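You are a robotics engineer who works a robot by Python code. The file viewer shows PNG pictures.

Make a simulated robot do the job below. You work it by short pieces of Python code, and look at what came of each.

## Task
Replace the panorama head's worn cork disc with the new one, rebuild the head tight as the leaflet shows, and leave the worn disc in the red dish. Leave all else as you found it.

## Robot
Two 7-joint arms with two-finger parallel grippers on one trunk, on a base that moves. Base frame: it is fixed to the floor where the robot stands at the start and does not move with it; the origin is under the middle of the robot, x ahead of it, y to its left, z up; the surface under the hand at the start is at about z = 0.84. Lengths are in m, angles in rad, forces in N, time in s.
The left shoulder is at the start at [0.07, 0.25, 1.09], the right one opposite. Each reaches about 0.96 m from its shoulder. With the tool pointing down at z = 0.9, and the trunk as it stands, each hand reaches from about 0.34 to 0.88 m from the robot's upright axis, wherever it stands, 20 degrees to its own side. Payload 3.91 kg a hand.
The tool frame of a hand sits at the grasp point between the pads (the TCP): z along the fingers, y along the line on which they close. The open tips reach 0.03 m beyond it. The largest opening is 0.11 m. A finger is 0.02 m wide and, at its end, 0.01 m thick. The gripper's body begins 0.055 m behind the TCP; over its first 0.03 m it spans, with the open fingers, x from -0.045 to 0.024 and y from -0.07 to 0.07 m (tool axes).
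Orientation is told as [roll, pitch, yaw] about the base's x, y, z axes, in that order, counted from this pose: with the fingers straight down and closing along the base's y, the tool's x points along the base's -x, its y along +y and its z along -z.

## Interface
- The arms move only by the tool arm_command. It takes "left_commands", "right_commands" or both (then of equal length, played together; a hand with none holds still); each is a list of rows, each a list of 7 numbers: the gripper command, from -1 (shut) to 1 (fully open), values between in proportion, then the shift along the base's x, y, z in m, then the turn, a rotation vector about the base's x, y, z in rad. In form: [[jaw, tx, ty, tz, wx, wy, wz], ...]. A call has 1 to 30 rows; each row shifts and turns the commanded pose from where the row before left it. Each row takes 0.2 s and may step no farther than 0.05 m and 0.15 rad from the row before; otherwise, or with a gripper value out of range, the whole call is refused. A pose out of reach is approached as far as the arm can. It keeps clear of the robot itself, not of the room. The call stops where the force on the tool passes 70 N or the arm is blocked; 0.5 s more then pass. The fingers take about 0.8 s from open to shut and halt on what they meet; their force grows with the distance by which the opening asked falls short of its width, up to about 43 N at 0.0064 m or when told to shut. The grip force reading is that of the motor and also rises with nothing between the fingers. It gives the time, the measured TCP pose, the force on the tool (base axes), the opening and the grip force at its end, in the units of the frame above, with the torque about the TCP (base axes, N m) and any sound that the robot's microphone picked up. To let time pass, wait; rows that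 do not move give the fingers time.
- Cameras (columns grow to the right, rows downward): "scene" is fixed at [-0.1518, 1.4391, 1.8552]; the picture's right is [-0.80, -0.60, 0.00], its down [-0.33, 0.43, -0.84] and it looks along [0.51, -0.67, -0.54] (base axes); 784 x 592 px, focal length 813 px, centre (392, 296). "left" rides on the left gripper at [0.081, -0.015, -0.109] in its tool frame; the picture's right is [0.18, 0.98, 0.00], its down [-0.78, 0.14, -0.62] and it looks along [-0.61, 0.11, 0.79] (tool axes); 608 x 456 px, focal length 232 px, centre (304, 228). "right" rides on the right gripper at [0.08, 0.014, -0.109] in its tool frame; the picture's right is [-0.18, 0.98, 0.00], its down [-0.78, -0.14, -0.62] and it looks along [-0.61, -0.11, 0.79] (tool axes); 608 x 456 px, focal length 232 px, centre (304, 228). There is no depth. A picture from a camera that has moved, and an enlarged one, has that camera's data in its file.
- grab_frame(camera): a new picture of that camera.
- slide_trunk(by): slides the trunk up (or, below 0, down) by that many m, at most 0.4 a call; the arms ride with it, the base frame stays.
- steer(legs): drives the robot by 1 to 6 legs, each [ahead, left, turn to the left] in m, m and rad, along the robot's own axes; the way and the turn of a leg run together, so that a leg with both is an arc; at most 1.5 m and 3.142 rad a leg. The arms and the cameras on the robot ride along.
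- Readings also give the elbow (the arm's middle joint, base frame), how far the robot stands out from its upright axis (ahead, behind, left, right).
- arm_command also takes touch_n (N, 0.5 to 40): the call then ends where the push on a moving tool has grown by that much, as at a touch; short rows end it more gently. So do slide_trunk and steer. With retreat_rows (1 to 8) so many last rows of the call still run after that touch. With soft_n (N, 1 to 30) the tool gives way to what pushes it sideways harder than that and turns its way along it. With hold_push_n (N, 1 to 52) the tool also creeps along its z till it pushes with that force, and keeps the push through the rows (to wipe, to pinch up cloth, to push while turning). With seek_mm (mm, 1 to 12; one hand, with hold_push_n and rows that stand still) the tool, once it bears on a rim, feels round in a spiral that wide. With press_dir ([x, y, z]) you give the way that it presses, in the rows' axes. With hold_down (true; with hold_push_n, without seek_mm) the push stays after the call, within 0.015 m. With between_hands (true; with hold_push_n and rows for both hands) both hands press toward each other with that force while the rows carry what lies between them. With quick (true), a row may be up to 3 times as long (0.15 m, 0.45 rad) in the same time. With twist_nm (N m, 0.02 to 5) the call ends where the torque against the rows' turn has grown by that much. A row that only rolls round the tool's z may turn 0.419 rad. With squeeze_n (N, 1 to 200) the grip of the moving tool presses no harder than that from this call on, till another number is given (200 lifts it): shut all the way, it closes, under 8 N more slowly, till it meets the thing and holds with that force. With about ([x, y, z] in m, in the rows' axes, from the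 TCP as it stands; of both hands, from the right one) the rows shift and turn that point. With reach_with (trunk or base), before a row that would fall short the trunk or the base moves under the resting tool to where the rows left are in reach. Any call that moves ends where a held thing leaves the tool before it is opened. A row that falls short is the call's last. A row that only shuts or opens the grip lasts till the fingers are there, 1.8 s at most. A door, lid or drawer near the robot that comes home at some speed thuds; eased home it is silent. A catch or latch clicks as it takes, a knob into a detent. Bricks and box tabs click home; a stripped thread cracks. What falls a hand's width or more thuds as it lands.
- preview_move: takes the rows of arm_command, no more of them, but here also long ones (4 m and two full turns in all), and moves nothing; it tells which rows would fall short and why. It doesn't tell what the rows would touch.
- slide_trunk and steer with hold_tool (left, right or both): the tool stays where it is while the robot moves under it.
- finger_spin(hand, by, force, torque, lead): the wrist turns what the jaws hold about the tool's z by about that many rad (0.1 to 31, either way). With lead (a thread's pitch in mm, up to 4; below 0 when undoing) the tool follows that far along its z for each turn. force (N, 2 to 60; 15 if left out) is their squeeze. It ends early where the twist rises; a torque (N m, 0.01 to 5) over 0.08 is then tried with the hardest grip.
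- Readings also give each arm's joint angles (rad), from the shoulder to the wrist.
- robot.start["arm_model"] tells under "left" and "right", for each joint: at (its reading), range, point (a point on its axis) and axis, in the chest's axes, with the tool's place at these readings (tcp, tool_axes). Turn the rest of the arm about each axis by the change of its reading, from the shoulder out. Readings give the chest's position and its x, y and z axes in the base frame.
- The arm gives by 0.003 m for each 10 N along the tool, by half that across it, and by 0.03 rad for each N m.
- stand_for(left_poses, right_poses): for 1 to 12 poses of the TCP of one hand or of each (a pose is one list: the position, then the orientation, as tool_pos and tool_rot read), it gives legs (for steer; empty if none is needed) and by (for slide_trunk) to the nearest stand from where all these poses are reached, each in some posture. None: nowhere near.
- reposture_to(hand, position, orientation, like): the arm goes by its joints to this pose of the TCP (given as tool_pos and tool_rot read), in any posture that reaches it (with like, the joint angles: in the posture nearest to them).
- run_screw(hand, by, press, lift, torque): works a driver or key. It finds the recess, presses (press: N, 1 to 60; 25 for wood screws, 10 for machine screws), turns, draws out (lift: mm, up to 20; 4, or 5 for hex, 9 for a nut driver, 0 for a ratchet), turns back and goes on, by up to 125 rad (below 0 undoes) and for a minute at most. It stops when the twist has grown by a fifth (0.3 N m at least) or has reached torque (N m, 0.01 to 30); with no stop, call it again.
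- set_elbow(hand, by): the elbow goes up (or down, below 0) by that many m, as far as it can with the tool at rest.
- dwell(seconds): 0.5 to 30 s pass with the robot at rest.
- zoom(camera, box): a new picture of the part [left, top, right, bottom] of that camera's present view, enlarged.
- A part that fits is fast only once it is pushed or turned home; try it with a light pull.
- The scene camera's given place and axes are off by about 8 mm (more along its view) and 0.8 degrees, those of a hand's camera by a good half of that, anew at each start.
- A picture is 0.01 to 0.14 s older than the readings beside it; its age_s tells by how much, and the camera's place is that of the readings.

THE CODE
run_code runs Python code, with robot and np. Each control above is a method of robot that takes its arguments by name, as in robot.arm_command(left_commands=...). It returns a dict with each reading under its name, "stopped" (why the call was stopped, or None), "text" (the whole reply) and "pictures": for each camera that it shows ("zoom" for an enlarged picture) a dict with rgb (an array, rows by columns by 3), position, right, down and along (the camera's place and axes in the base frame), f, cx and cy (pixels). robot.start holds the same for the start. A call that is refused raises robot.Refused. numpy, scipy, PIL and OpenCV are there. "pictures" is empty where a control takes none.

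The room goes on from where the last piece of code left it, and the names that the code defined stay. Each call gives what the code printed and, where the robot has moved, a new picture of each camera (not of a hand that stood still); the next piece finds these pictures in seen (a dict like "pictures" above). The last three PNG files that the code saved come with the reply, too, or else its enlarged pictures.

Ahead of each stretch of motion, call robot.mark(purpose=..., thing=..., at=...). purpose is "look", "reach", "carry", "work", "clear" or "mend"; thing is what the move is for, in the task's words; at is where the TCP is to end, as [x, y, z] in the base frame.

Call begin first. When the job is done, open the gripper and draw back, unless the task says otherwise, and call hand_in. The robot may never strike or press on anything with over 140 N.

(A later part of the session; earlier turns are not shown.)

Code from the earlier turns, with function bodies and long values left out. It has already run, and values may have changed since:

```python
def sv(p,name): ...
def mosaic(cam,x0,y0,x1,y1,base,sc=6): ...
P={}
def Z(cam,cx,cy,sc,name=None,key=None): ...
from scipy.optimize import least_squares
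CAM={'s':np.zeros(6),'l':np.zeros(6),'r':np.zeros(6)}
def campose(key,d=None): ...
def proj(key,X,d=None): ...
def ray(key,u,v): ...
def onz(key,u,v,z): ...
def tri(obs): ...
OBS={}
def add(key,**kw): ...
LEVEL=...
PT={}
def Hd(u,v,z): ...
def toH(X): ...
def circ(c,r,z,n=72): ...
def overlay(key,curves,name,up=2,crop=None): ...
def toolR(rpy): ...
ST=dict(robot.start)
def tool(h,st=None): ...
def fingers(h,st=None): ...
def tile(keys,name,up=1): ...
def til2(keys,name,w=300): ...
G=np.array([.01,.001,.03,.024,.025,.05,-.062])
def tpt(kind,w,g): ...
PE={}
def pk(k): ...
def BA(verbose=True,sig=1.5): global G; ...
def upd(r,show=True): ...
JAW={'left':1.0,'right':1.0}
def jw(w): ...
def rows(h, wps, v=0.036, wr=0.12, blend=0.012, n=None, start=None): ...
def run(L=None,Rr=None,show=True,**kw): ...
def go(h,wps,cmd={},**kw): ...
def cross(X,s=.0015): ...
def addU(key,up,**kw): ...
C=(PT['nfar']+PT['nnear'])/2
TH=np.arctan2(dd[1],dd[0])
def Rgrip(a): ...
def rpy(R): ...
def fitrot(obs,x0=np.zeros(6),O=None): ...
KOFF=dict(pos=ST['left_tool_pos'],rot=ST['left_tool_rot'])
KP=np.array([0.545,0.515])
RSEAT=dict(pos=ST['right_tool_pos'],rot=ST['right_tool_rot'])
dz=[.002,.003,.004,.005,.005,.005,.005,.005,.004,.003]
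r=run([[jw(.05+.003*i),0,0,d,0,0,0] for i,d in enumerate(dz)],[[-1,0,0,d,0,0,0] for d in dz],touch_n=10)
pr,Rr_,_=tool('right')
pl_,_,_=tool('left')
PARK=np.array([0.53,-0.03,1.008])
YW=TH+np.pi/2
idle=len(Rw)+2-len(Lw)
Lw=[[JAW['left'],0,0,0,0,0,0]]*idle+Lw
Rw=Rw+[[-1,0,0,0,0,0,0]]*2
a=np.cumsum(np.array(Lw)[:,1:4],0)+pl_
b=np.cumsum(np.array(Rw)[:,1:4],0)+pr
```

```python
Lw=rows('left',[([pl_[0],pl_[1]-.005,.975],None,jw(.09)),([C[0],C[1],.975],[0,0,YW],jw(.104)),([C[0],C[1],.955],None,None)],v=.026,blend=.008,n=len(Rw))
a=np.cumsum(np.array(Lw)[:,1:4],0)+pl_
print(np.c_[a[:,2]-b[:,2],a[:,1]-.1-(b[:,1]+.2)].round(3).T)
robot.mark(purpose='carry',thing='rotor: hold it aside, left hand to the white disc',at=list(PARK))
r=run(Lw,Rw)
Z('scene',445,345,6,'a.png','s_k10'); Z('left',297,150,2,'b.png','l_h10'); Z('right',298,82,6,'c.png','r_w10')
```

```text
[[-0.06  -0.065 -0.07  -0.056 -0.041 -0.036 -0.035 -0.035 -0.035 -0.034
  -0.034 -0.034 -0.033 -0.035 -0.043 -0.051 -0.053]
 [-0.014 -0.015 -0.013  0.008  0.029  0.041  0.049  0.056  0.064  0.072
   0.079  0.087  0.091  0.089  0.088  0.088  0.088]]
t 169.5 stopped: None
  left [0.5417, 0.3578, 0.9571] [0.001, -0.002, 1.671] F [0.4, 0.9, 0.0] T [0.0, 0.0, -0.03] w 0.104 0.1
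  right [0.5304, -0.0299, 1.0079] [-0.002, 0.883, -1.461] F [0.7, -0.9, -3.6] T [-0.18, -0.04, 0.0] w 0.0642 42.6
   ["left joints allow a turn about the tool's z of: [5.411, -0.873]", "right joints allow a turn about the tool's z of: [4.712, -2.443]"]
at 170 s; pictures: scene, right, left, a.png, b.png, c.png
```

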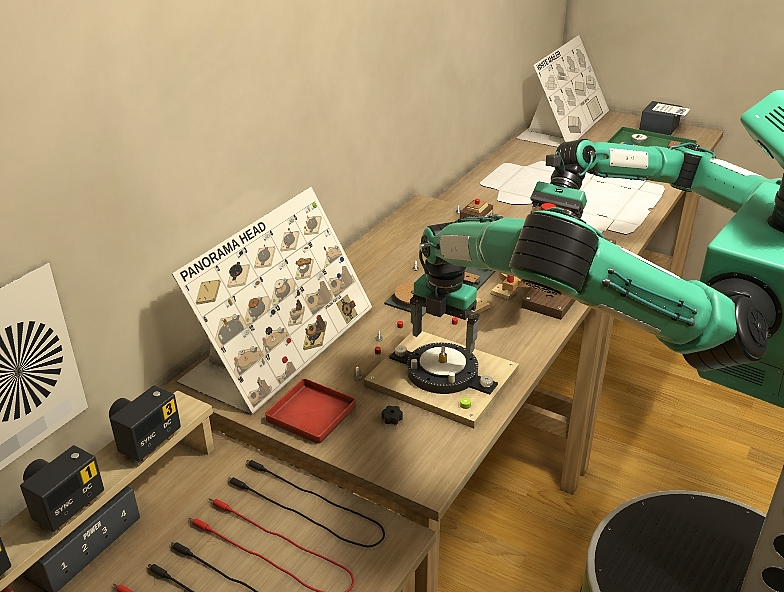

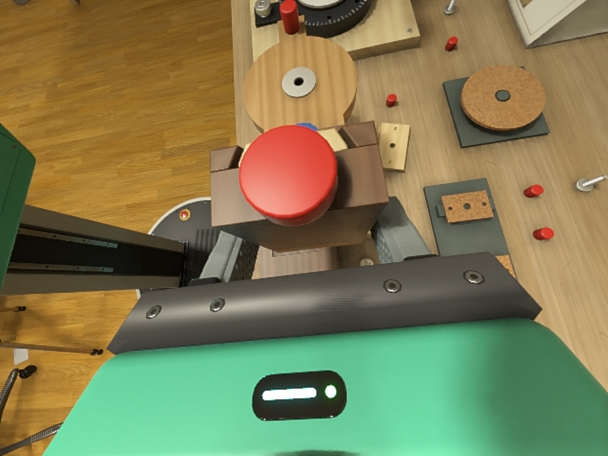

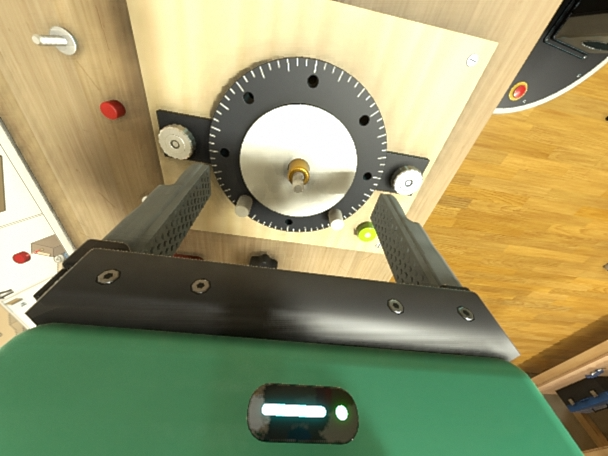

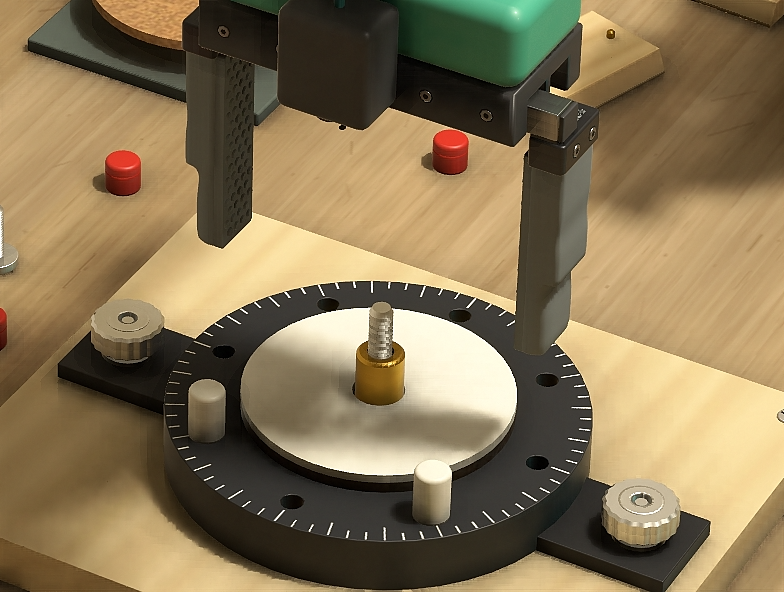

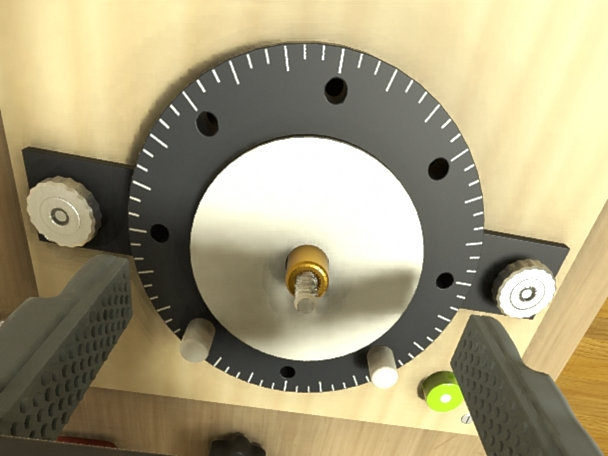

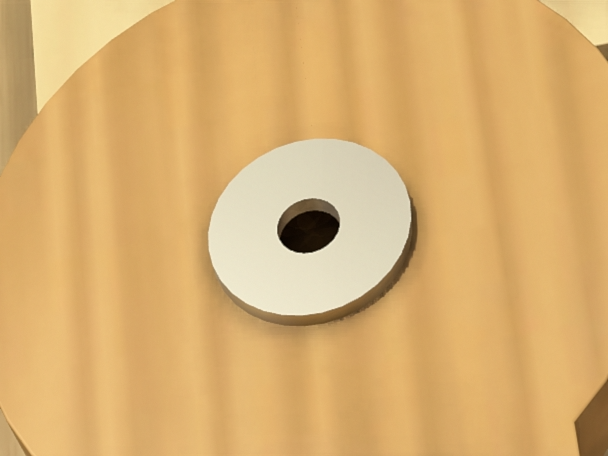

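```python
from scipy.ndimage import map_coordinates, gaussian_filter
_cp=campose
POSEFIX={}
def campose(key,d=None):
    if d is None and pk(key) in POSEFIX: d=CAM[key[0]]+POSEFIX[pk(key)]
    return _cp(key,d)
def edges(key,X,rng=6,pol=0,ch=None,minq=6):
    im=np.asarray(P[key]['rgb']).astype(float); g=im.mean(2) if ch is None else im@np.array(ch)
    g=gaussian_filter(g,0.8)
    q=proj(key,X); t=np.gradient(q,axis=0); n=np.c_[t[:,1],-t[:,0]]; n/=np.linalg.norm(n,axis=1)[:,None]
    cen=proj(key,X.mean(0)); 
    if np.mean(np.sum((q-cen)*n,1))<0: n=-n
    s=np.arange(-rng,rng+.01,.25); pts=q[:,None]+s[None,:,None]*n[:,None]
    v=map_coordinates(g,[pts[...,1],pts[...,0]],order=1,mode='nearest'); dv=np.gradient(v,axis=1)*4
    sc=np.abs(dv) if pol==0 else pol*dv
    i=sc.argmax(1); best=sc[np.arange(len(q)),i]
    ok=(best>minq)&(i>0)&(i<len(s)-1)&(q[:,0]>3)&(q[:,1]>3)&(q[:,0]<g.shape[1]-3)&(q[:,1]<g.shape[0]-3)
    off=np.array([ (s[max(0,j-3):j+4]*np.clip(sc[a,max(0,j-3):j+4],0,None)**2).sum()/max(1e-9,(np.clip(sc[a,max(0,j-3):j+4],0,None)**2).sum()) for a,j in enumerate(i)])
    return q+off[:,None]*n,n,ok
def arc(c,r,z,a0=0,a1=360,n=60):
    a=np.radians(np.linspace(a0,a1,n)); return np.stack([c[0]+r*np.cos(a),c[1]+r*np.sin(a),np.full(n,z)],1)
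def holec(key,X,r=.0037,rng=6):
    X=np.array(X,float)
    for it in range(3):
        A=arc(X,r,X[2],0,354,60); e,n,ok=edges(key,A,rng if it==0 else 3,pol=1,minq=2)
        f=lambda x:np.sum((proj(key,arc(X[:2]+x[:2],r+x[2],X[2],0,354,60))-e)*n,1)[ok]
        s=least_squares(f,np.zeros(3),x_scale=.001,loss='cauchy',f_scale=.5); X[:2]+=s.x[:2]; r+=s.x[2]
    return proj(key,X),r,np.median(np.abs(s.fun))
ZD=.8785
HOLES={'hfar':0,'hpin':90,'hnear':180,'h45':225,'h270':270,'h315':315}
HX={n:Hd(.058*np.cos(np.radians(a)),.058*np.sin(np.radians(a)),ZD) for n,a in HOLES.items()}
for k in ['s_k10','l_h10']:
    for n,X in HX.items():
        uv,rr,q=holec(k,X); print(k,n,uv.round(1),proj(k,X).round(1),round(rr,4),round(q,2)); OBS.setdefault(n,{})[k]=tuple(uv)
add('l_h10',nfar=(60,216),nnear=(527,294),green=(445,398),stud=(305,304)); add('s_k10',stud=(382,308),nfar=(128,318),nnear=(642,499))
LEVEL[3]=list(HOLES)
import inspect
POSEFIX={}
BA(verbose=False)
for n in list(HOLES)+['stud','nfar','nnear','newc']: print(n,PT[n].round(4),toH(PT[n]).round(4))
print({k:(v*1000).round(1) for k,v in PE.items()})
```

```text
s_k10 hfar [223.3 351.3] [223.5 352.2] 0.0036 0.21
s_k10 hpin [291.5 501.5] [292.1 501.6] 0.0037 0.19
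s_k10 hnear [536.9 462.4] [537.3 461.6] 0.0037 0.09
s_k10 h45 [546.7 379.7] [546.7 379. ] 0.0037 0.1
s_k10 h270 [459.3 315.4] [459.3 315.2] 0.0037 0.26
s_k10 h315 [327.9 304.4] [327.6 304.5] 0.0038 0.28
l_h10 hfar [159.4 232.9] [164.7 228.9] 0.0036 0.13
l_h10 hpin [287.8 367.7] [292.1 368.2] 0.0054 0.66
l_h10 hnear [444.4 280.2] [449.8 276.2] 0.0036 0.14
l_h10 h45 [438.1 168.6] [444.3 163.8] 0.0037 0.1
l_h10 h270 [335.7  90.6] [341.9  85. ] 0.0037 0.14
l_h10 h315 [207.1 123.7] [212.9 118.8] 0.0037 0.13
{'s': array([0.0021, 0.0002, 0.0078, 0.0057, 0.0004, 0.0101]), 'l': array([ 0.0032,  0.002 ,  0.0111, -0.0008,  0.0046,  0.0074]), 'r': array([-0.0034, -0.0011,  0.0015,  0.0014, -0.0032,  0.0004])} [ 0.0098  0.0013  0.03    0.0242  0.0255  0.0465 -0.0646] 42.143474216161025 [0.0021 0.002  0.0026 0.0013 0.0013 0.0012 0.0002 0.0005 0.0007 0.002
 0.0013 0.001  0.0002 0.0005 0.0008 0.0018 0.0013 0.001  0.0001 0.0002
 0.0006 0.0004 0.0002 0.0003 0.0007]
hfar [0.5974 0.3641 0.8788] [5.800e-02 2.000e-04 8.788e-01]
hpin [0.5341 0.4155 0.8787] [1.000e-04 5.770e-02 8.787e-01]
hnear [0.4816 0.3528 0.8787] [-5.840e-02  5.000e-04  8.787e-01]
h45 [0.5026 0.3135 0.8787] [-0.0414 -0.0407  0.8787]
h270 [0.5452 0.3008 0.8787] [-3.000e-04 -5.760e-02  8.787e-01]
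h315 [0.5844 0.3217 0.8787] [ 0.0407 -0.0407  0.8787]
stud [0.5395 0.3583 0.9183] [-2.000e-04  2.000e-04  9.183e-01]
nfar [0.6339 0.3677 0.8788] [9.460e-02 2.000e-04 8.788e-01]
nnear [0.4448 0.349  0.8787] [-9.540e-02  4.000e-04  8.787e-01]
newc [0.7506 0.1571 0.8639] [ 0.1898 -0.221   0.8639]
{('l', np.float64(0.313), np.float64(0.4314), np.float64(1.1872)): array([ 0.1,  0.2, -0. , -1.2,  0.3,  0.2]), ('r', np.float64(0.4755), np.float64(0.0927), np.float64(1.2177)): array([ 0.1,  0.2, -0.1, -0.4,  0.2,  0.9]), ('l', np.float64(0.4588), np.float64(0.3336), np.float64(1.0814)): array([ 0. , -0.2, -0.2,  0.6,  0.1,  0.3]), ('r', np.float64(0.5728), np.float64(0.1822), np.float64(1.0685)): array([-0. , -0.1,  0.4, -0. , -0.3, -0.2]), ('l', np.float64(0.5646), np.float64(0.2789), np.float64(1.0656)): array([ 1.9, -0.4, -0.1,  0.6,  0.7,  0.1]), ('l', np.float64(0.5945), np.float64(0.2991), np.float64(1.0527)): array([-0.2, -0.1, -0.2,  0.4, -0.4, -0. ])}
at 170 s; pictures: none, as the robot has not moved
```

```python
OBS['hpin'].pop('l_h10')
# ideal head model from the fit
hs=np.array([PT[n] for n in HOLES]); an=np.radians(list(HOLES.values()))
s=least_squares(lambda x:(np.c_[x[0]+x[2]*np.cos(an+x[3]),x[1]+x[2]*np.sin(an+x[3])]-hs[:,:2]).ravel(),[.54,.358,.058,.1]); print(s.x)
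ZD=hs[:,2].mean(); C=np.array([s.x[0],s.x[1],ZD]); TH=s.x[3]; RH=s.x[2]
U=np.array([np.cos(TH),np.sin(TH),0]);V=np.array([-np.sin(TH),np.cos(TH),0])
HX={n:Hd(RH*np.cos(np.radians(a)),RH*np.sin(np.radians(a)),ZD) for n,a in HOLES.items()}
def locate(key,names=None,extra=[],verbose=True):
    POSEFIX.pop(pk(key),None); names=names or list(HOLES); c0=CAM[key[0]]
    H,W=P[key]['rgb'].shape[:2]
    names=[n for n in names if 12<proj(key,HX[n])[0]<W-12 and 12<proj(key,HX[n])[1]<H-12]
    g=gaussian_filter(np.asarray(P[key]['rgb']).astype(float).mean(2),1)
    # coarse: image shift that best fits dark holes
    best=None; mm=P[key]['f']/200
    ins=[proj(key,arc(HX[n],.0028,ZD,0,330,12)) for n in names]; outs=[proj(key,arc(HX[n],.0046,ZD,0,330,12)) for n in names]
    for du in np.arange(-4*mm,4*mm,1.):
        for dv in np.arange(-4*mm,4*mm,1.):
            sc=0
            for a,b in zip(ins,outs):
                va=map_coordinates(g,[a[:,1]+dv,a[:,0]+du],order=1,mode='nearest');vb=map_coordinates(g,[b[:,1]+dv,b[:,0]+du],order=1,mode='nearest')
                sc+=np.mean(np.clip(vb-va,-20,20))
            if best is None or sc>best[0]: best=(sc,du,dv)
    dist=(C-campose(key)[0])@campose(key)[1][:,2]
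    fix=np.r_[-best[1]*dist/P[key]['f'],-best[2]*dist/P[key]['f'],0,0,0,0]; POSEFIX[pk(key)]=fix
    for it in range(3):
        obs=[]
        for n in names:
            uv,rr,q=holec(key,HX[n],rng=max(3,1.2*mm))
            if abs(rr-.0037)<.0003 and q<.45: obs.append((n,HX[n],uv))
        obs+=extra
        f=lambda x:np.r_[np.concatenate([(proj(key,X,c0+x)-uv)/.3 for n,X,uv in obs]),x/[.002,.002,.002,.003,.003,.003]]
        s=least_squares(f,fix,x_scale=.001,loss='soft_l1'); fix=s.x; POSEFIX[pk(key)]=fix
    if verbose: print(key,'fix',(fix*1000).round(1),{n:(proj(key,X)-uv).round(1).tolist() for n,X,uv in obs})
    return fix
def truetool(h,key):
    p,R_,w=tool(h); c0,R0_=_cp(key,CAM[key[0]]); c1,R1=campose(key); D=R1@R0_.T
    return c1+D@(p-c0),D@R_
def fitcirc(views,c,r,z,free='xyrz',nrm=(0,0),verbose=True):
    # views: (key,a0,a1,pol,rng[,ch]); returns x,y,z,r,tilt
    x=np.array([c[0],c[1],z,r,nrm[0],nrm[1]],float); m=np.array([k in free for k in 'xyzrab'])
    def A(x,a0,a1):
        X=arc(x[:2],x[3],x[2],a0,a1,int(abs(a1-a0)/3)+2); X[:,2]+=(X[:,0]-x[0])*x[4]+(X[:,1]-x[1])*x[5]; return X
    for it in range(4):
        E=[(v,)+edges(v[0],A(x,v[1],v[2]),v[4] if it<2 else min(v[4],2.5),v[3],ch=(v[5] if len(v)>5 else None),minq=1.5) for v in views]
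        def f(y):
            xx=x.copy();xx[m]=y
            return np.concatenate([np.sum((proj(v[0],A(xx,v[1],v[2]))-e)*n,1)[ok] for v,e,n,ok in E])
        s=least_squares(f,x[m],x_scale=.001,loss='cauchy',f_scale=.5); x[m]=s.x
    if verbose: print('circ',x.round(4),'uv mm',(toH(x[:3])[:2]*1000).round(2),'med',np.median(np.abs(s.fun)).round(2),'n',len(s.fun))
    return x
locate('l_h10'); p,R_=truetool('left','l_h10'); print(p,rpy(R_))
w=fitcirc([('l_h10',0,357,-1,5),('s_k10',-170,30,-1,5)],C,.045,.8855)
b=fitcirc([('s_k10',-150,30,0,4)],C,.008,.901,free='rz')
overlay('s_k10',[circ(w,w[3],w[2]),circ(w,w[3],w[2]-.003),circ(w,w[3],ZD),circ(C,b[3],b[2]),circ(C,.07,ZD),circ(w,.0088,w[2])],'a.png',up=4,crop=[220,280,560,520])
Z('left',298,172,6,'b.png','l_b10')
```

```text
[0.53953751 0.35831625 0.05794158 0.09763389]
l_h10 fix [ 2.  -0.8  0.5  1.1  0.8  1. ] {'hfar': [0.1, 0.1], 'hpin': [0.1, -0.1], 'hnear': [-0.1, 0.1], 'h45': [0.0, 0.1], 'h270': [-0.0, -0.1], 'h315': [-0.1, -0.1]}
[0.53981701 0.35684387 0.95610315] [ 2.05529169e-03 -6.97305822e-04  1.67074670e+00]
circ [0.5394 0.3586 0.8858 0.0451 0.     0.    ] uv mm [-0.06  0.32] med 0.14 n 186
circ [0.5395 0.3583 0.9    0.0081 0.     0.    ] uv mm [0. 0.] med 0.49 n 57
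at 170 s; pictures: a.png, b.png
```

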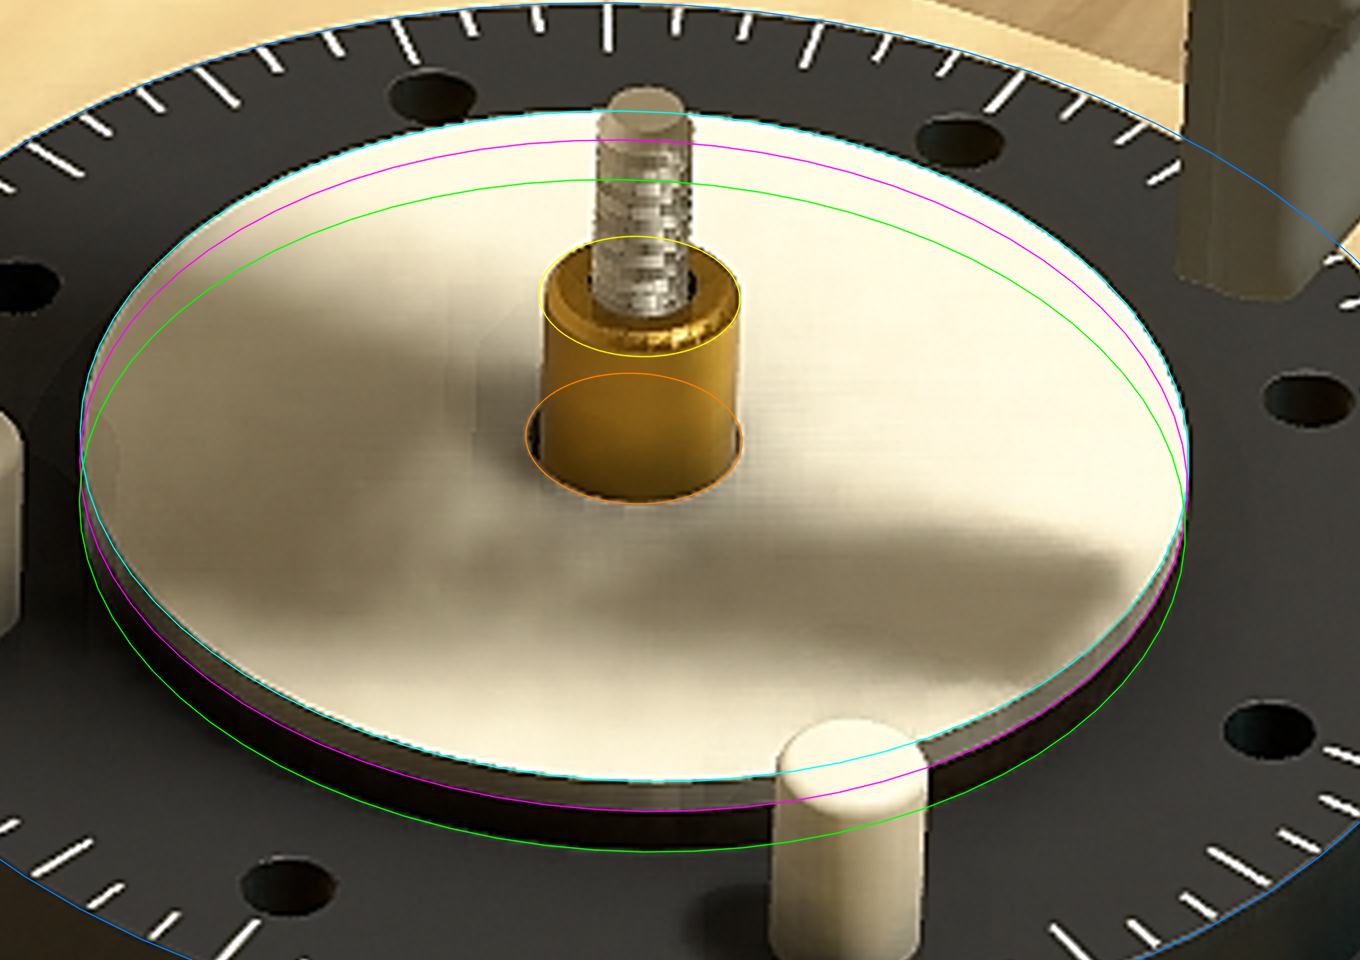

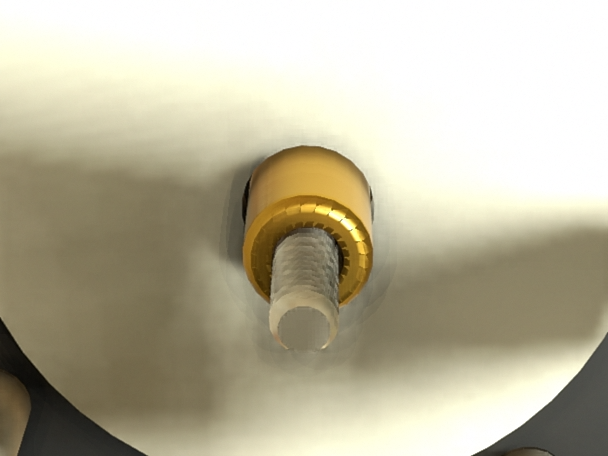

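```python
def gotrue(h,key,pos,rp,jaw=None,via=[],cmd={},**kw):
    p,R_=truetool(h,key)
    rw=rows(h,via+[(pos,rp,jaw)],start=(p,rpy(R_)),**kw)
    return run(rw,None,**cmd) if h=='left' else run(None,rw,**cmd)
YW=TH+np.pi/2
tg=[w[0],w[1],.9133]
robot.mark(purpose='reach',thing='white disc',at=tg)
r=gotrue('left','l_h10',tg,[0,0,YW],jw(.098),v=.012)
Z('left',297,170,2,'a.png','l_h11'); locate('l_h11'); p,R_=truetool('left','l_h11'); print(p,rpy(R_))
Z('scene',445,345,6,None,'s_k11')
def fing2(p,R,w):
    out=[]
    for s in (1,-1):
        y=s*(w/2+G[1]); out.append(np.array([[.01,y,0],[.01,y,.03],[-.01,y,.03],[-.01,y,0]])@R.T+p)
    return out
overlay('s_k11',fing2(p,R_,ST['left_grip_width'])+[circ(w,w[3],w[2]),circ(w,w[3],w[2]-.003)],'b.png',up=4,crop=[190,270,580,520])
```

```text
t 171.1 stopped: None
  left [0.5399, 0.3579, 0.9131] [-0.001, -0.005, 1.671] F [-0.5, -0.8, -0.6] T [-0.04, 0.01, 0.01] w 0.0979 0.1
  right [0.5303, -0.03, 1.0079] [-0.002, 0.883, -1.461] F [0.1, -0.5, -3.1] T [-0.21, -0.02, -0.03] w 0.0642 42.6
   ["left joints allow a turn about the tool's z of: [5.411, -0.873]"]
numpy/_core/fromnumeric.py:3860: RuntimeWarning: Mean of empty slice.
  return _methods._mean(a, axis=axis, dtype=dtype,
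numpy/_core/_methods.py:144: RuntimeWarning: invalid value encountered in scalar divide
  ret = ret.dtype.type(ret / rcount)
l_h11 fix [ 0.4  0.6 -0.6  2.4  0.8  1. ] {'hpin': [0.1, -0.1], 'h45': [0.1, 0.2], 'h270': [-0.0, -0.1], 'h315': [-0.1, 0.0]}
[0.53943662 0.35760339 0.91380782] [-1.93605999e-04 -2.42920692e-03  1.67073816e+00]
at 171 s; pictures: scene, left, a.png, b.png
```

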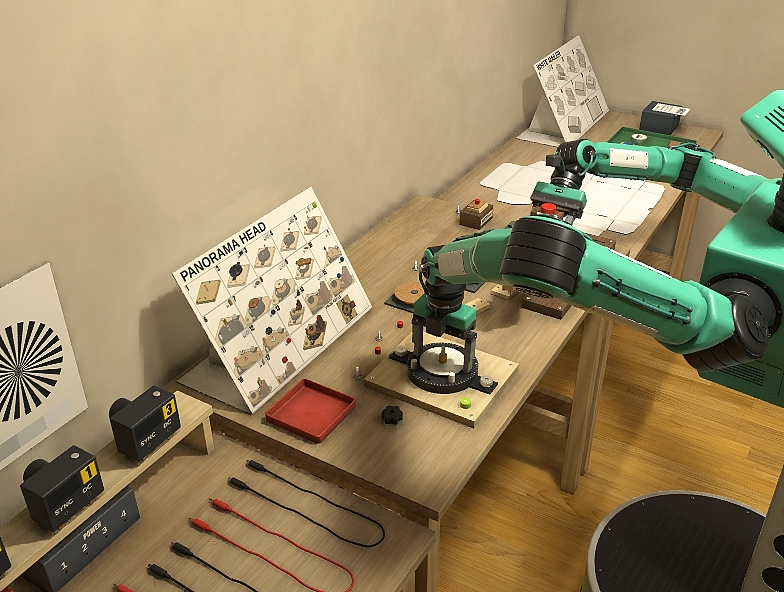

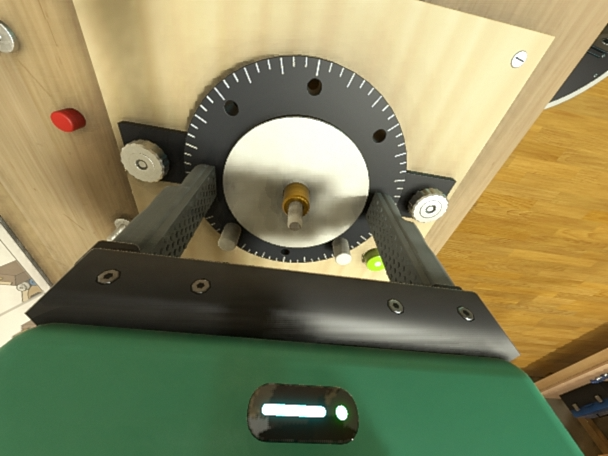

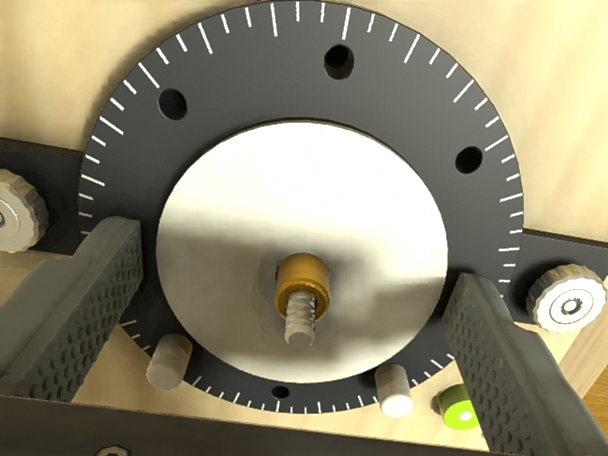

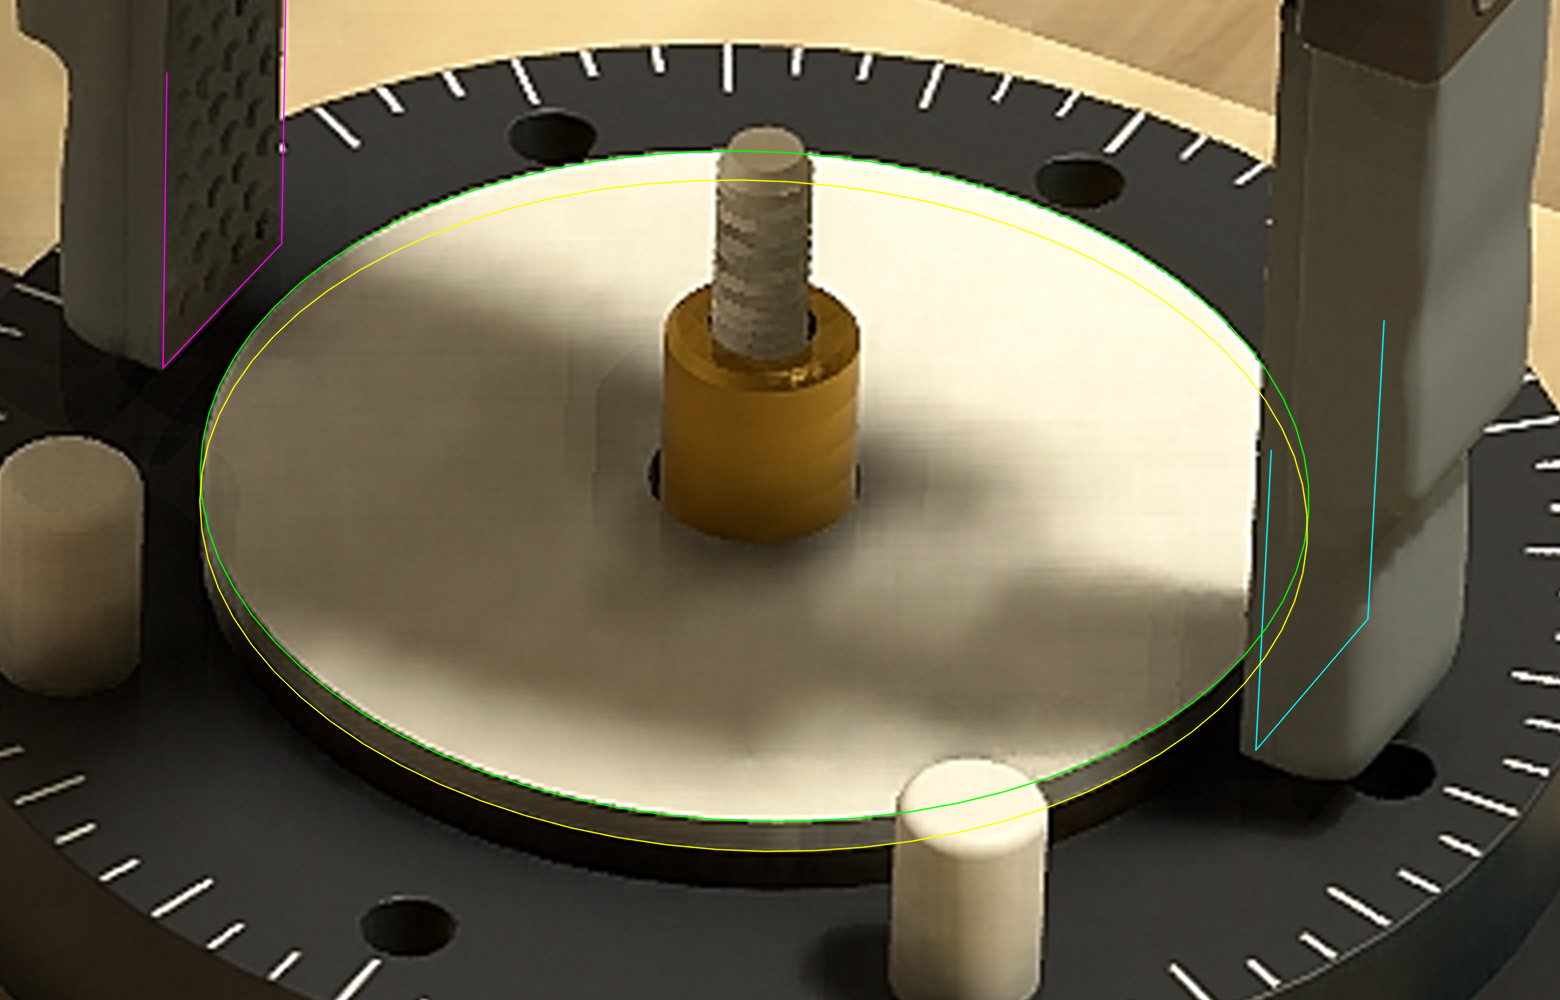

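```python
import warnings; warnings.filterwarnings('ignore')
robot.mark(purpose='reach',thing='white disc: grip',at=tg)
r=run([[jw(.094),0,.0008,-.0005,0,0,0],[-1,0,0,0,0,0,0]],squeeze_n=20)
Z('left',297,170,2,None,'l_h12'); locate('l_h12'); p,R_=truetool('left','l_h12'); print(p,rpy(R_))
if r['left_grip_width']>.086:
    robot.mark(purpose='carry',thing='white disc: lift it off the bush',at=[tg[0],tg[1],.955])
    r=run([[-1,0,0,d,0,0,0] for d in [.002,.003,.004,.005,.005,.005,.005,.005,.005,.003]],touch_n=6)
Z('scene',445,345,6,'a.png','s_k13'); Z('left',297,170,2,'b.png','l_h13')
```

```text
t 172.2 stopped: None
  left [0.5399, 0.3594, 0.9132] [-0.007, -0.001, 1.67] F [-0.3, 0.0, 0.9] T [-0.01, 0.05, 0.0] w 0.0889 20.2
  right [0.5302, -0.03, 1.008] [-0.002, 0.883, -1.461] F [-0.2, 0.4, -2.5] T [-0.22, -0.03, -0.03] w 0.0642 42.3
   ["left joints allow a turn about the tool's z of: [5.411, -0.873]"]
l_h12 fix [ 0.1 -0.5 -0.4  3.1  0.6  1.9] {'hpin': [0.1, -0.1], 'h45': [0.1, 0.3], 'h270': [-0.1, -0.1], 'h315': [-0.0, -0.0]}
[0.54000803 0.35842855 0.91297078] [-0.00592821  0.00231756  1.66892294]
t 175.1 stopped: None
  left [0.5393, 0.359, 0.9538] [-0.006, -0.002, 1.669] F [0.2, -0.6, -0.1] T [0.01, 0.0, 0.0] w 0.0889 20.6
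  right [0.5303, -0.0299, 1.0079] [-0.002, 0.883, -1.461] F [-1.0, -0.5, -3.1] T [-0.21, -0.03, -0.01] w 0.0642 42.9
   ["left joints allow a turn about the tool's z of: [5.411, -0.873]"]
at 175 s; pictures: scene, left, a.png, b.png
```

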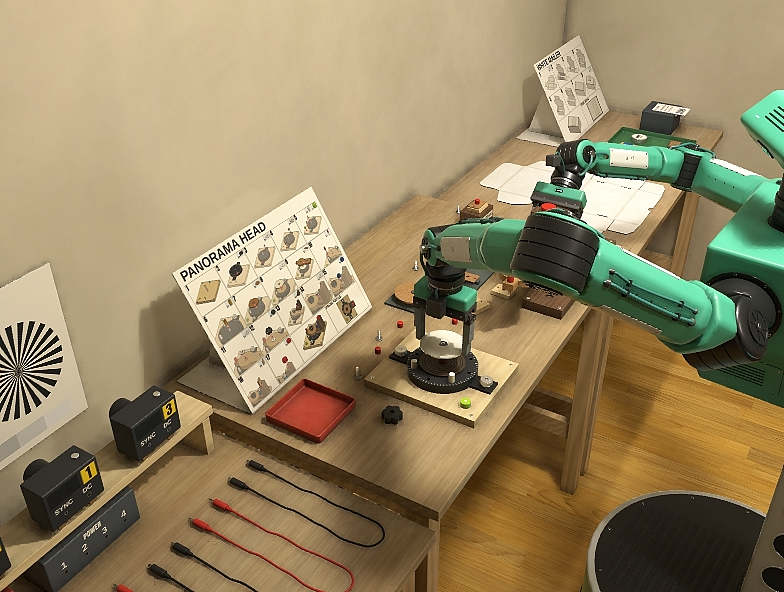

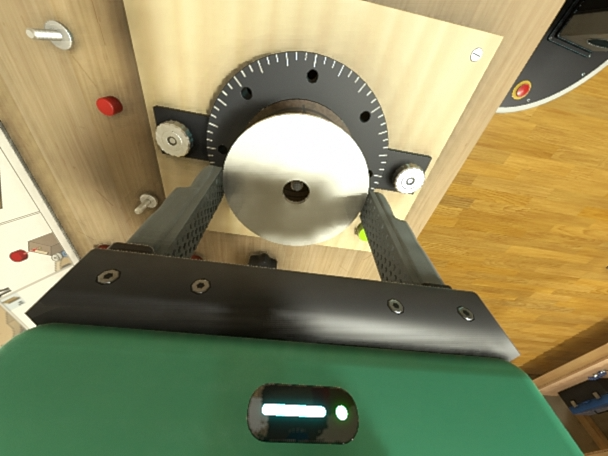

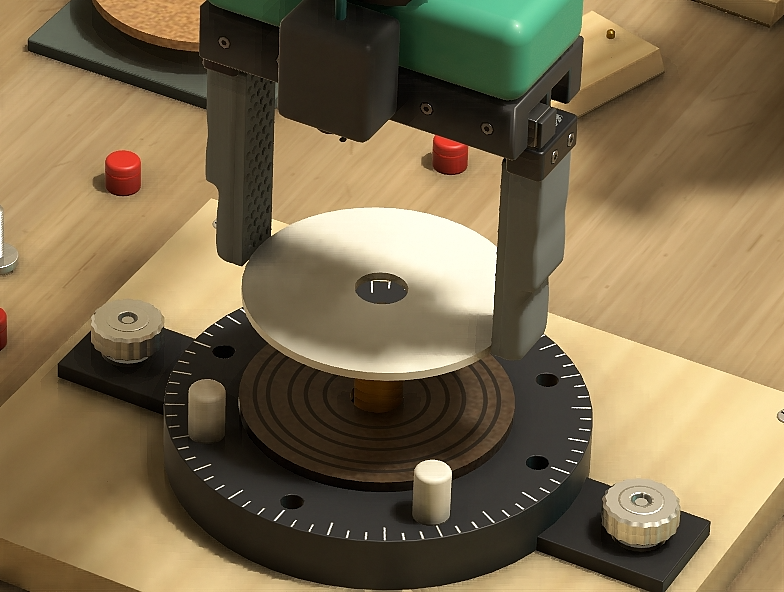

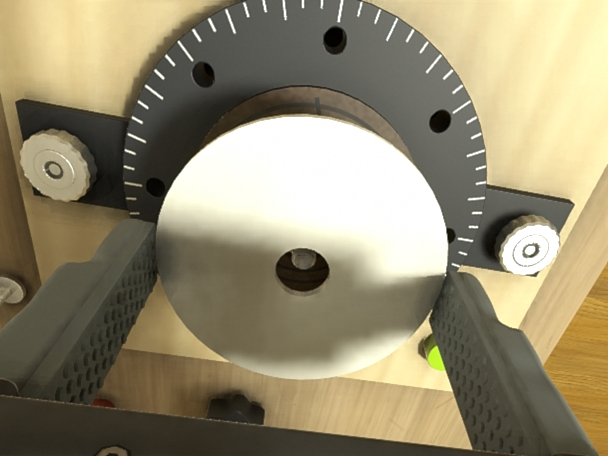

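```python
locate('l_h13'); p,R_=truetool('left','l_h13'); print(p,rpy(R_))
wd=fitcirc([('l_h13',0,357,-1,6),('s_k13',-100,-10,-1,6),('s_k13',30,150,-1,3)],p,.0451,p[2]-.0272,free='xyzab'); print('in tool',(wd[:3]-p)@R_)
WP=np.array([.455,.55])
robot.mark(purpose='carry',thing='white disc: lay it on the table',at=[WP[0],WP[1],.8715])
p,_,_=tool('left')
r=go('left',[([p[0],p[1]+.003,.97],None,-1),([WP[0]+.005,WP[1]-.01,.96],[0,0,YW],None),([WP[0],WP[1],.92],None,None),([WP[0],WP[1],.878],None,None)],v=.028)
r=run([[-1,0,0,-.0015,0,0,0]]*8,touch_n=2.5)
Z('left',297,170,2,'a.png','l_wp'); Z('scene',420,440,6,'b.png','s_wp')
```

```text
l_h13 fix [ 0.2 -0.9  0.6  0.5  1.3 -0.2] {'hfar': [0.1, -0.1], 'hnear': [0.1, -0.1], 'h45': [0.0, 0.1], 'h270': [-0.1, -0.1], 'h315': [-0.0, 0.0]}
[0.53907938 0.35854976 0.95278557] [-5.22970138e-03 -1.39888664e-03  1.66993925e+00]
circ [0.5399 0.3584 0.9263 0.0451 0.0073 0.0051] uv mm [0.33 0.05] med 0.27 n 162
in tool [ 0.00026368 -0.00062672  0.02651053]
t 178.7 stopped: None
  left [0.4563, 0.5519, 0.8777] [0.005, 0.0, 1.669] F [0.4, -0.9, -0.5] T [0.0, 0.0, 0.04] w 0.0889 20.9
  right [0.5303, -0.0295, 1.008] [-0.002, 0.882, -1.464] F [-0.5, -0.7, -2.9] T [-0.16, 0.0, -0.01] w 0.0642 43.1
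   ["left joints allow a turn about the tool's z of: [4.887, -1.047]"]
t 180.7 stopped: stopped in row 7 (left hand): the force on the tool changed by as much as was asked; the commanded pose now lies on the row's line, as far along as the tool got
  left [0.4561, 0.5516, 0.8713] [0.004, 0.0, 1.669] F [0.1, -1.2, 1.3] T [-0.02, -0.06, -0.05] w 0.0889 20.5
  right [0.5302, -0.0295, 1.008] [-0.001, 0.884, -1.463] F [0.6, -0.3, -4.0] T [-0.19, 0.01, -0.03] w 0.0642 42.6
   ["left joints allow a turn about the tool's z of: [4.887, -1.047]", "stopped in row 7 (left hand): the force on the tool changed by as much as was asked; the commanded pose now lies on the row's line, as far along as the tool got"]
at 181 s; pictures: scene, left, a.png, b.png
```

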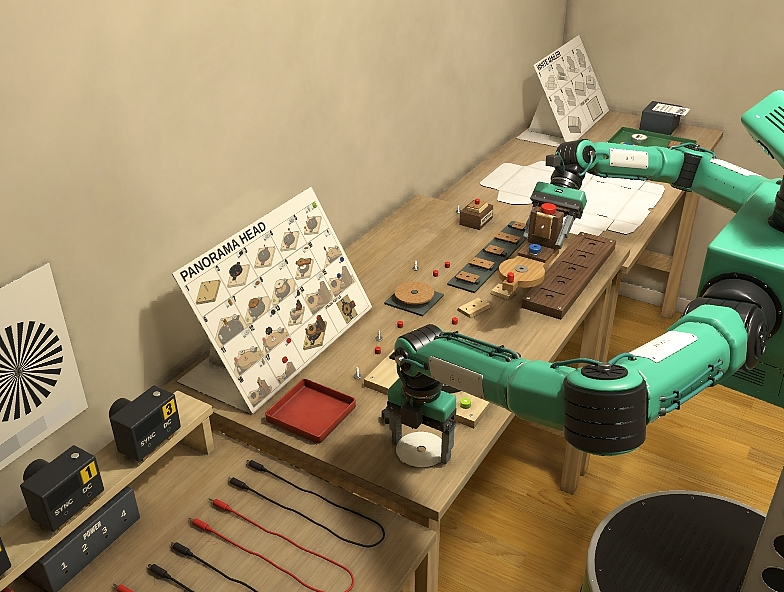

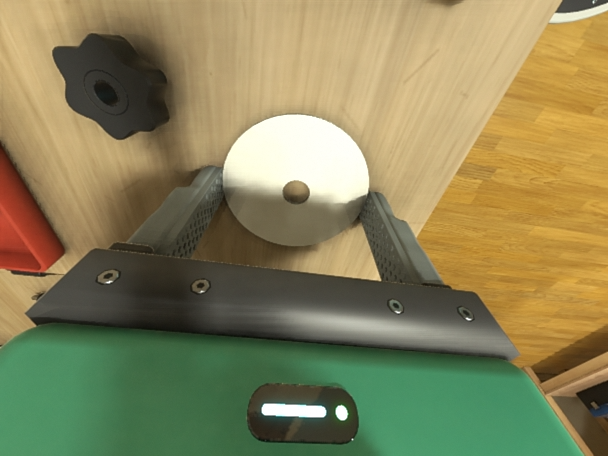

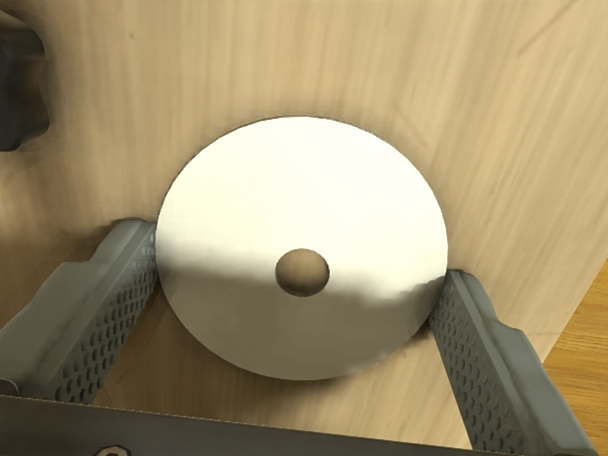

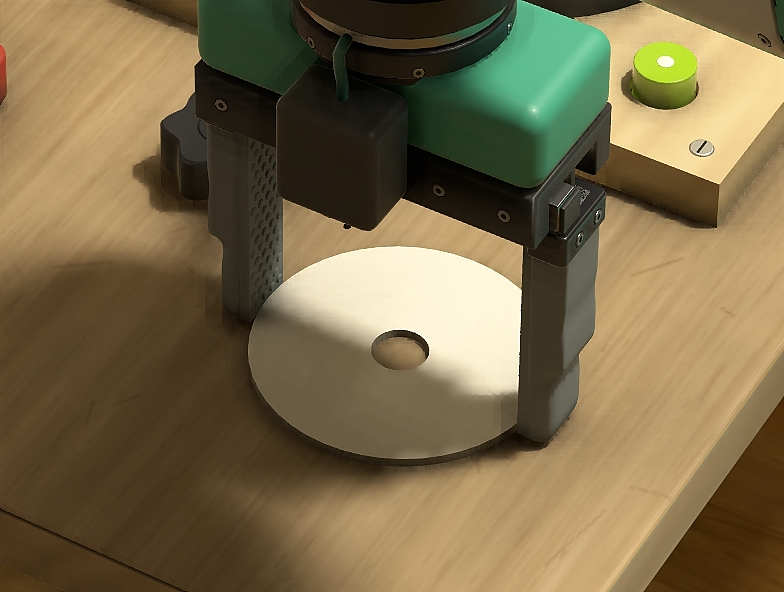

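```python
WSET=dict(pos=ST['left_tool_pos'],rot=ST['left_tool_rot'])
wc=fitcirc([('s_k13',60,190,0,3)],C,.045,.8828,free='xy')
robot.mark(purpose='clear',thing='white disc',at=[WP[0],WP[1],.9])
r=run([[jw(.1),0,0,.0005,0,0,0],[jw(.102),0,0,.0015,0,0,0]],show=False)
p,_,_=tool('left')
tg=[C[0],C[1],.914]
robot.mark(purpose='reach',thing='worn cork disc',at=[C[0],C[1],.9096])
r=go('left',[([p[0],p[1],.945],None,jw(.104)),([C[0]-.01,C[1]+.025,.97],[0,0,YW],None),([C[0],C[1],.95],None,None),(tg,None,jw(.101))],v=.028,blend=.008)
Z('left',297,170,2,'a.png','l_h14'); locate('l_h14'); p,R_=truetool('left','l_h14'); print(p,rpy(R_))
Z('scene',445,345,6,'b.png','s_k14')
wc=fitcirc([('l_h14',0,357,0,4),('s_k14',-150,-30,0,3)],C,.045,.8828,free='xyr')
```

```text
circ [0.5398 0.3587 0.8828 0.045  0.     0.    ] uv mm [0.34 0.38] med 0.1 n 42
t 186.5 stopped: None
  left [0.5386, 0.3585, 0.9131] [0.002, -0.002, 1.667] F [-0.4, 0.4, 0.4] T [0.03, 0.0, -0.01] w 0.101 0.0
  right [0.5304, -0.03, 1.0079] [0.0, 0.885, -1.461] F [-0.5, -0.9, -3.6] T [-0.24, -0.04, 0.02] w 0.0642 42.8
   ["left joints allow a turn about the tool's z of: [5.411, -0.873]"]
l_h14 fix [ 0.3  0.1 -0.3  2.2  1.6  0.8] {'hpin': [0.1, -0.1], 'h45': [0.1, 0.3], 'h270': [-0.1, -0.1], 'h315': [-0.0, -0.0]}
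[0.53822652 0.35807174 0.9131832 ] [3.28216847e-03 4.52858298e-04 1.66736860e+00]
circ [0.54   0.3588 0.8828 0.045  0.     0.    ] uv mm [0.52 0.45] med 0.15 n 149
at 187 s; pictures: scene, left, a.png, b.png
```

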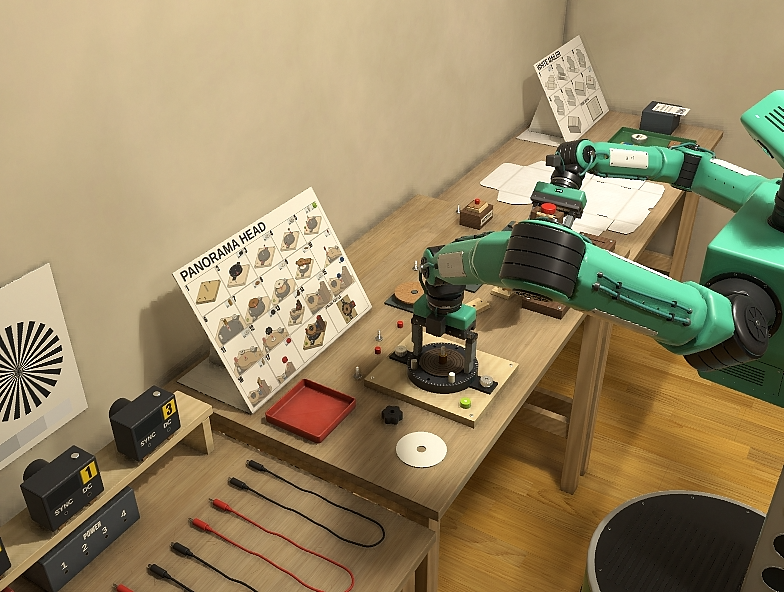

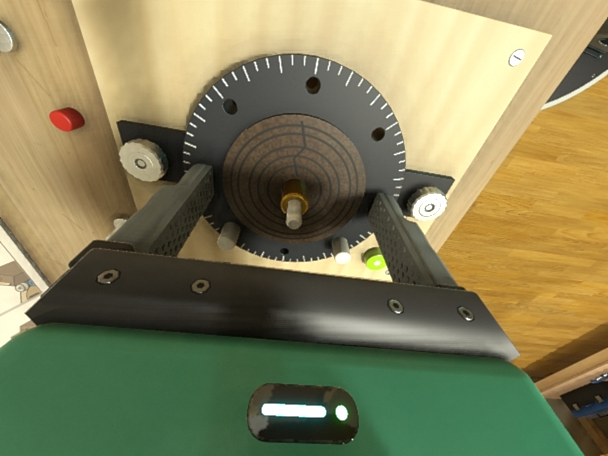

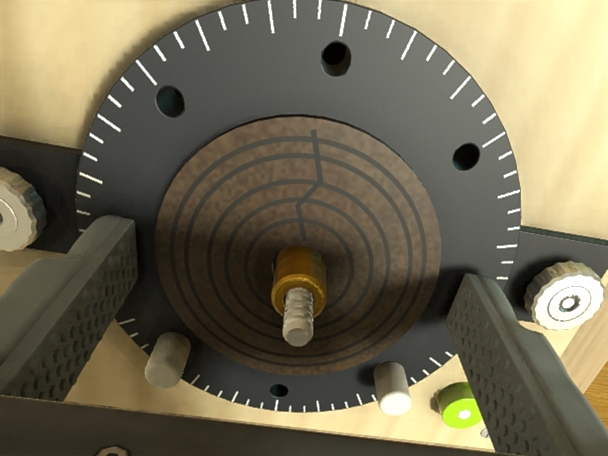

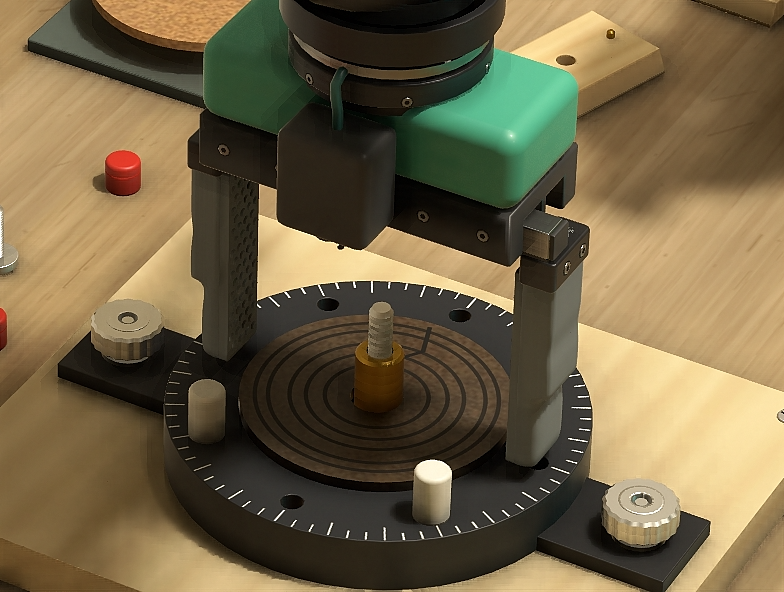

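```python
d=np.array([wc[0]-.0002,wc[1]-.0002,.9099])-p
r=run([[jw(.098),*(d*.6),0,0,0],[jw(.095),*(d*.4),0,0,0],[-1,0,0,0,0,0,0]],squeeze_n=20)
Z('left',297,170,2,None,'l_h15'); locate('l_h15'); p,R_=truetool('left','l_h15'); print(p,rpy(R_))
if r['left_grip_width']>.086:
    robot.mark(purpose='carry',thing='worn cork disc: lift it off the bush',at=[C[0],C[1],.955])
    r=run([[-1,0,0,d,0,0,0] for d in [.002,.003,.004,.005,.005,.005,.005,.005,.005,.004,.002]],touch_n=6)
Z('scene',445,345,6,'a.png','s_k16'); Z('left',297,170,2,'b.png','l_h16')
```

```text
t 187.9 stopped: None
  left [0.5412, 0.3595, 0.9097] [0.002, -0.004, 1.667] F [-1.0, 0.4, 1.0] T [0.04, 0.06, -0.02] w 0.0889 16.7
  right [0.5303, -0.0299, 1.008] [0.0, 0.885, -1.46] F [0.1, 0.6, -3.0] T [-0.19, -0.02, 0.02] w 0.0642 42.4
   ["left joints allow a turn about the tool's z of: [5.411, -0.873]"]
l_h15 fix [ 0.8 -0.1 -0.5  1.3  2.  -0.4] {'hpin': [0.1, -0.1], 'h45': [0.0, 0.2], 'h270': [-0.1, -0.1], 'h315': [-0.0, 0.0]}
[0.54030232 0.35873864 0.90990203] [ 0.00305486 -0.00249303  1.66854286]
t 189.6 stopped: stopped in row 6 (left hand): the force on the tool changed by as much as was asked; the commanded pose now lies on the row's line, as far along as the tool got
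  left [0.5401, 0.3596, 0.9263] [0.002, 0.001, 1.666] F [-0.2, 0.4, -0.1] T [-0.03, 0.0, 0.0] w 0.0673 0.0
  right [0.5301, -0.03, 1.008] [0.0, 0.885, -1.46] F [-0.5, -1.0, -2.9] T [-0.21, -0.03, 0.01] w 0.0642 42.6
   ["left joints allow a turn about the tool's z of: [5.411, -0.873]", "stopped in row 6 (left hand): the force on the tool changed by as much as was asked; the commanded pose now lies on the row's line, as far along as the tool got"]
at 190 s; pictures: scene, left, a.png, b.png
```

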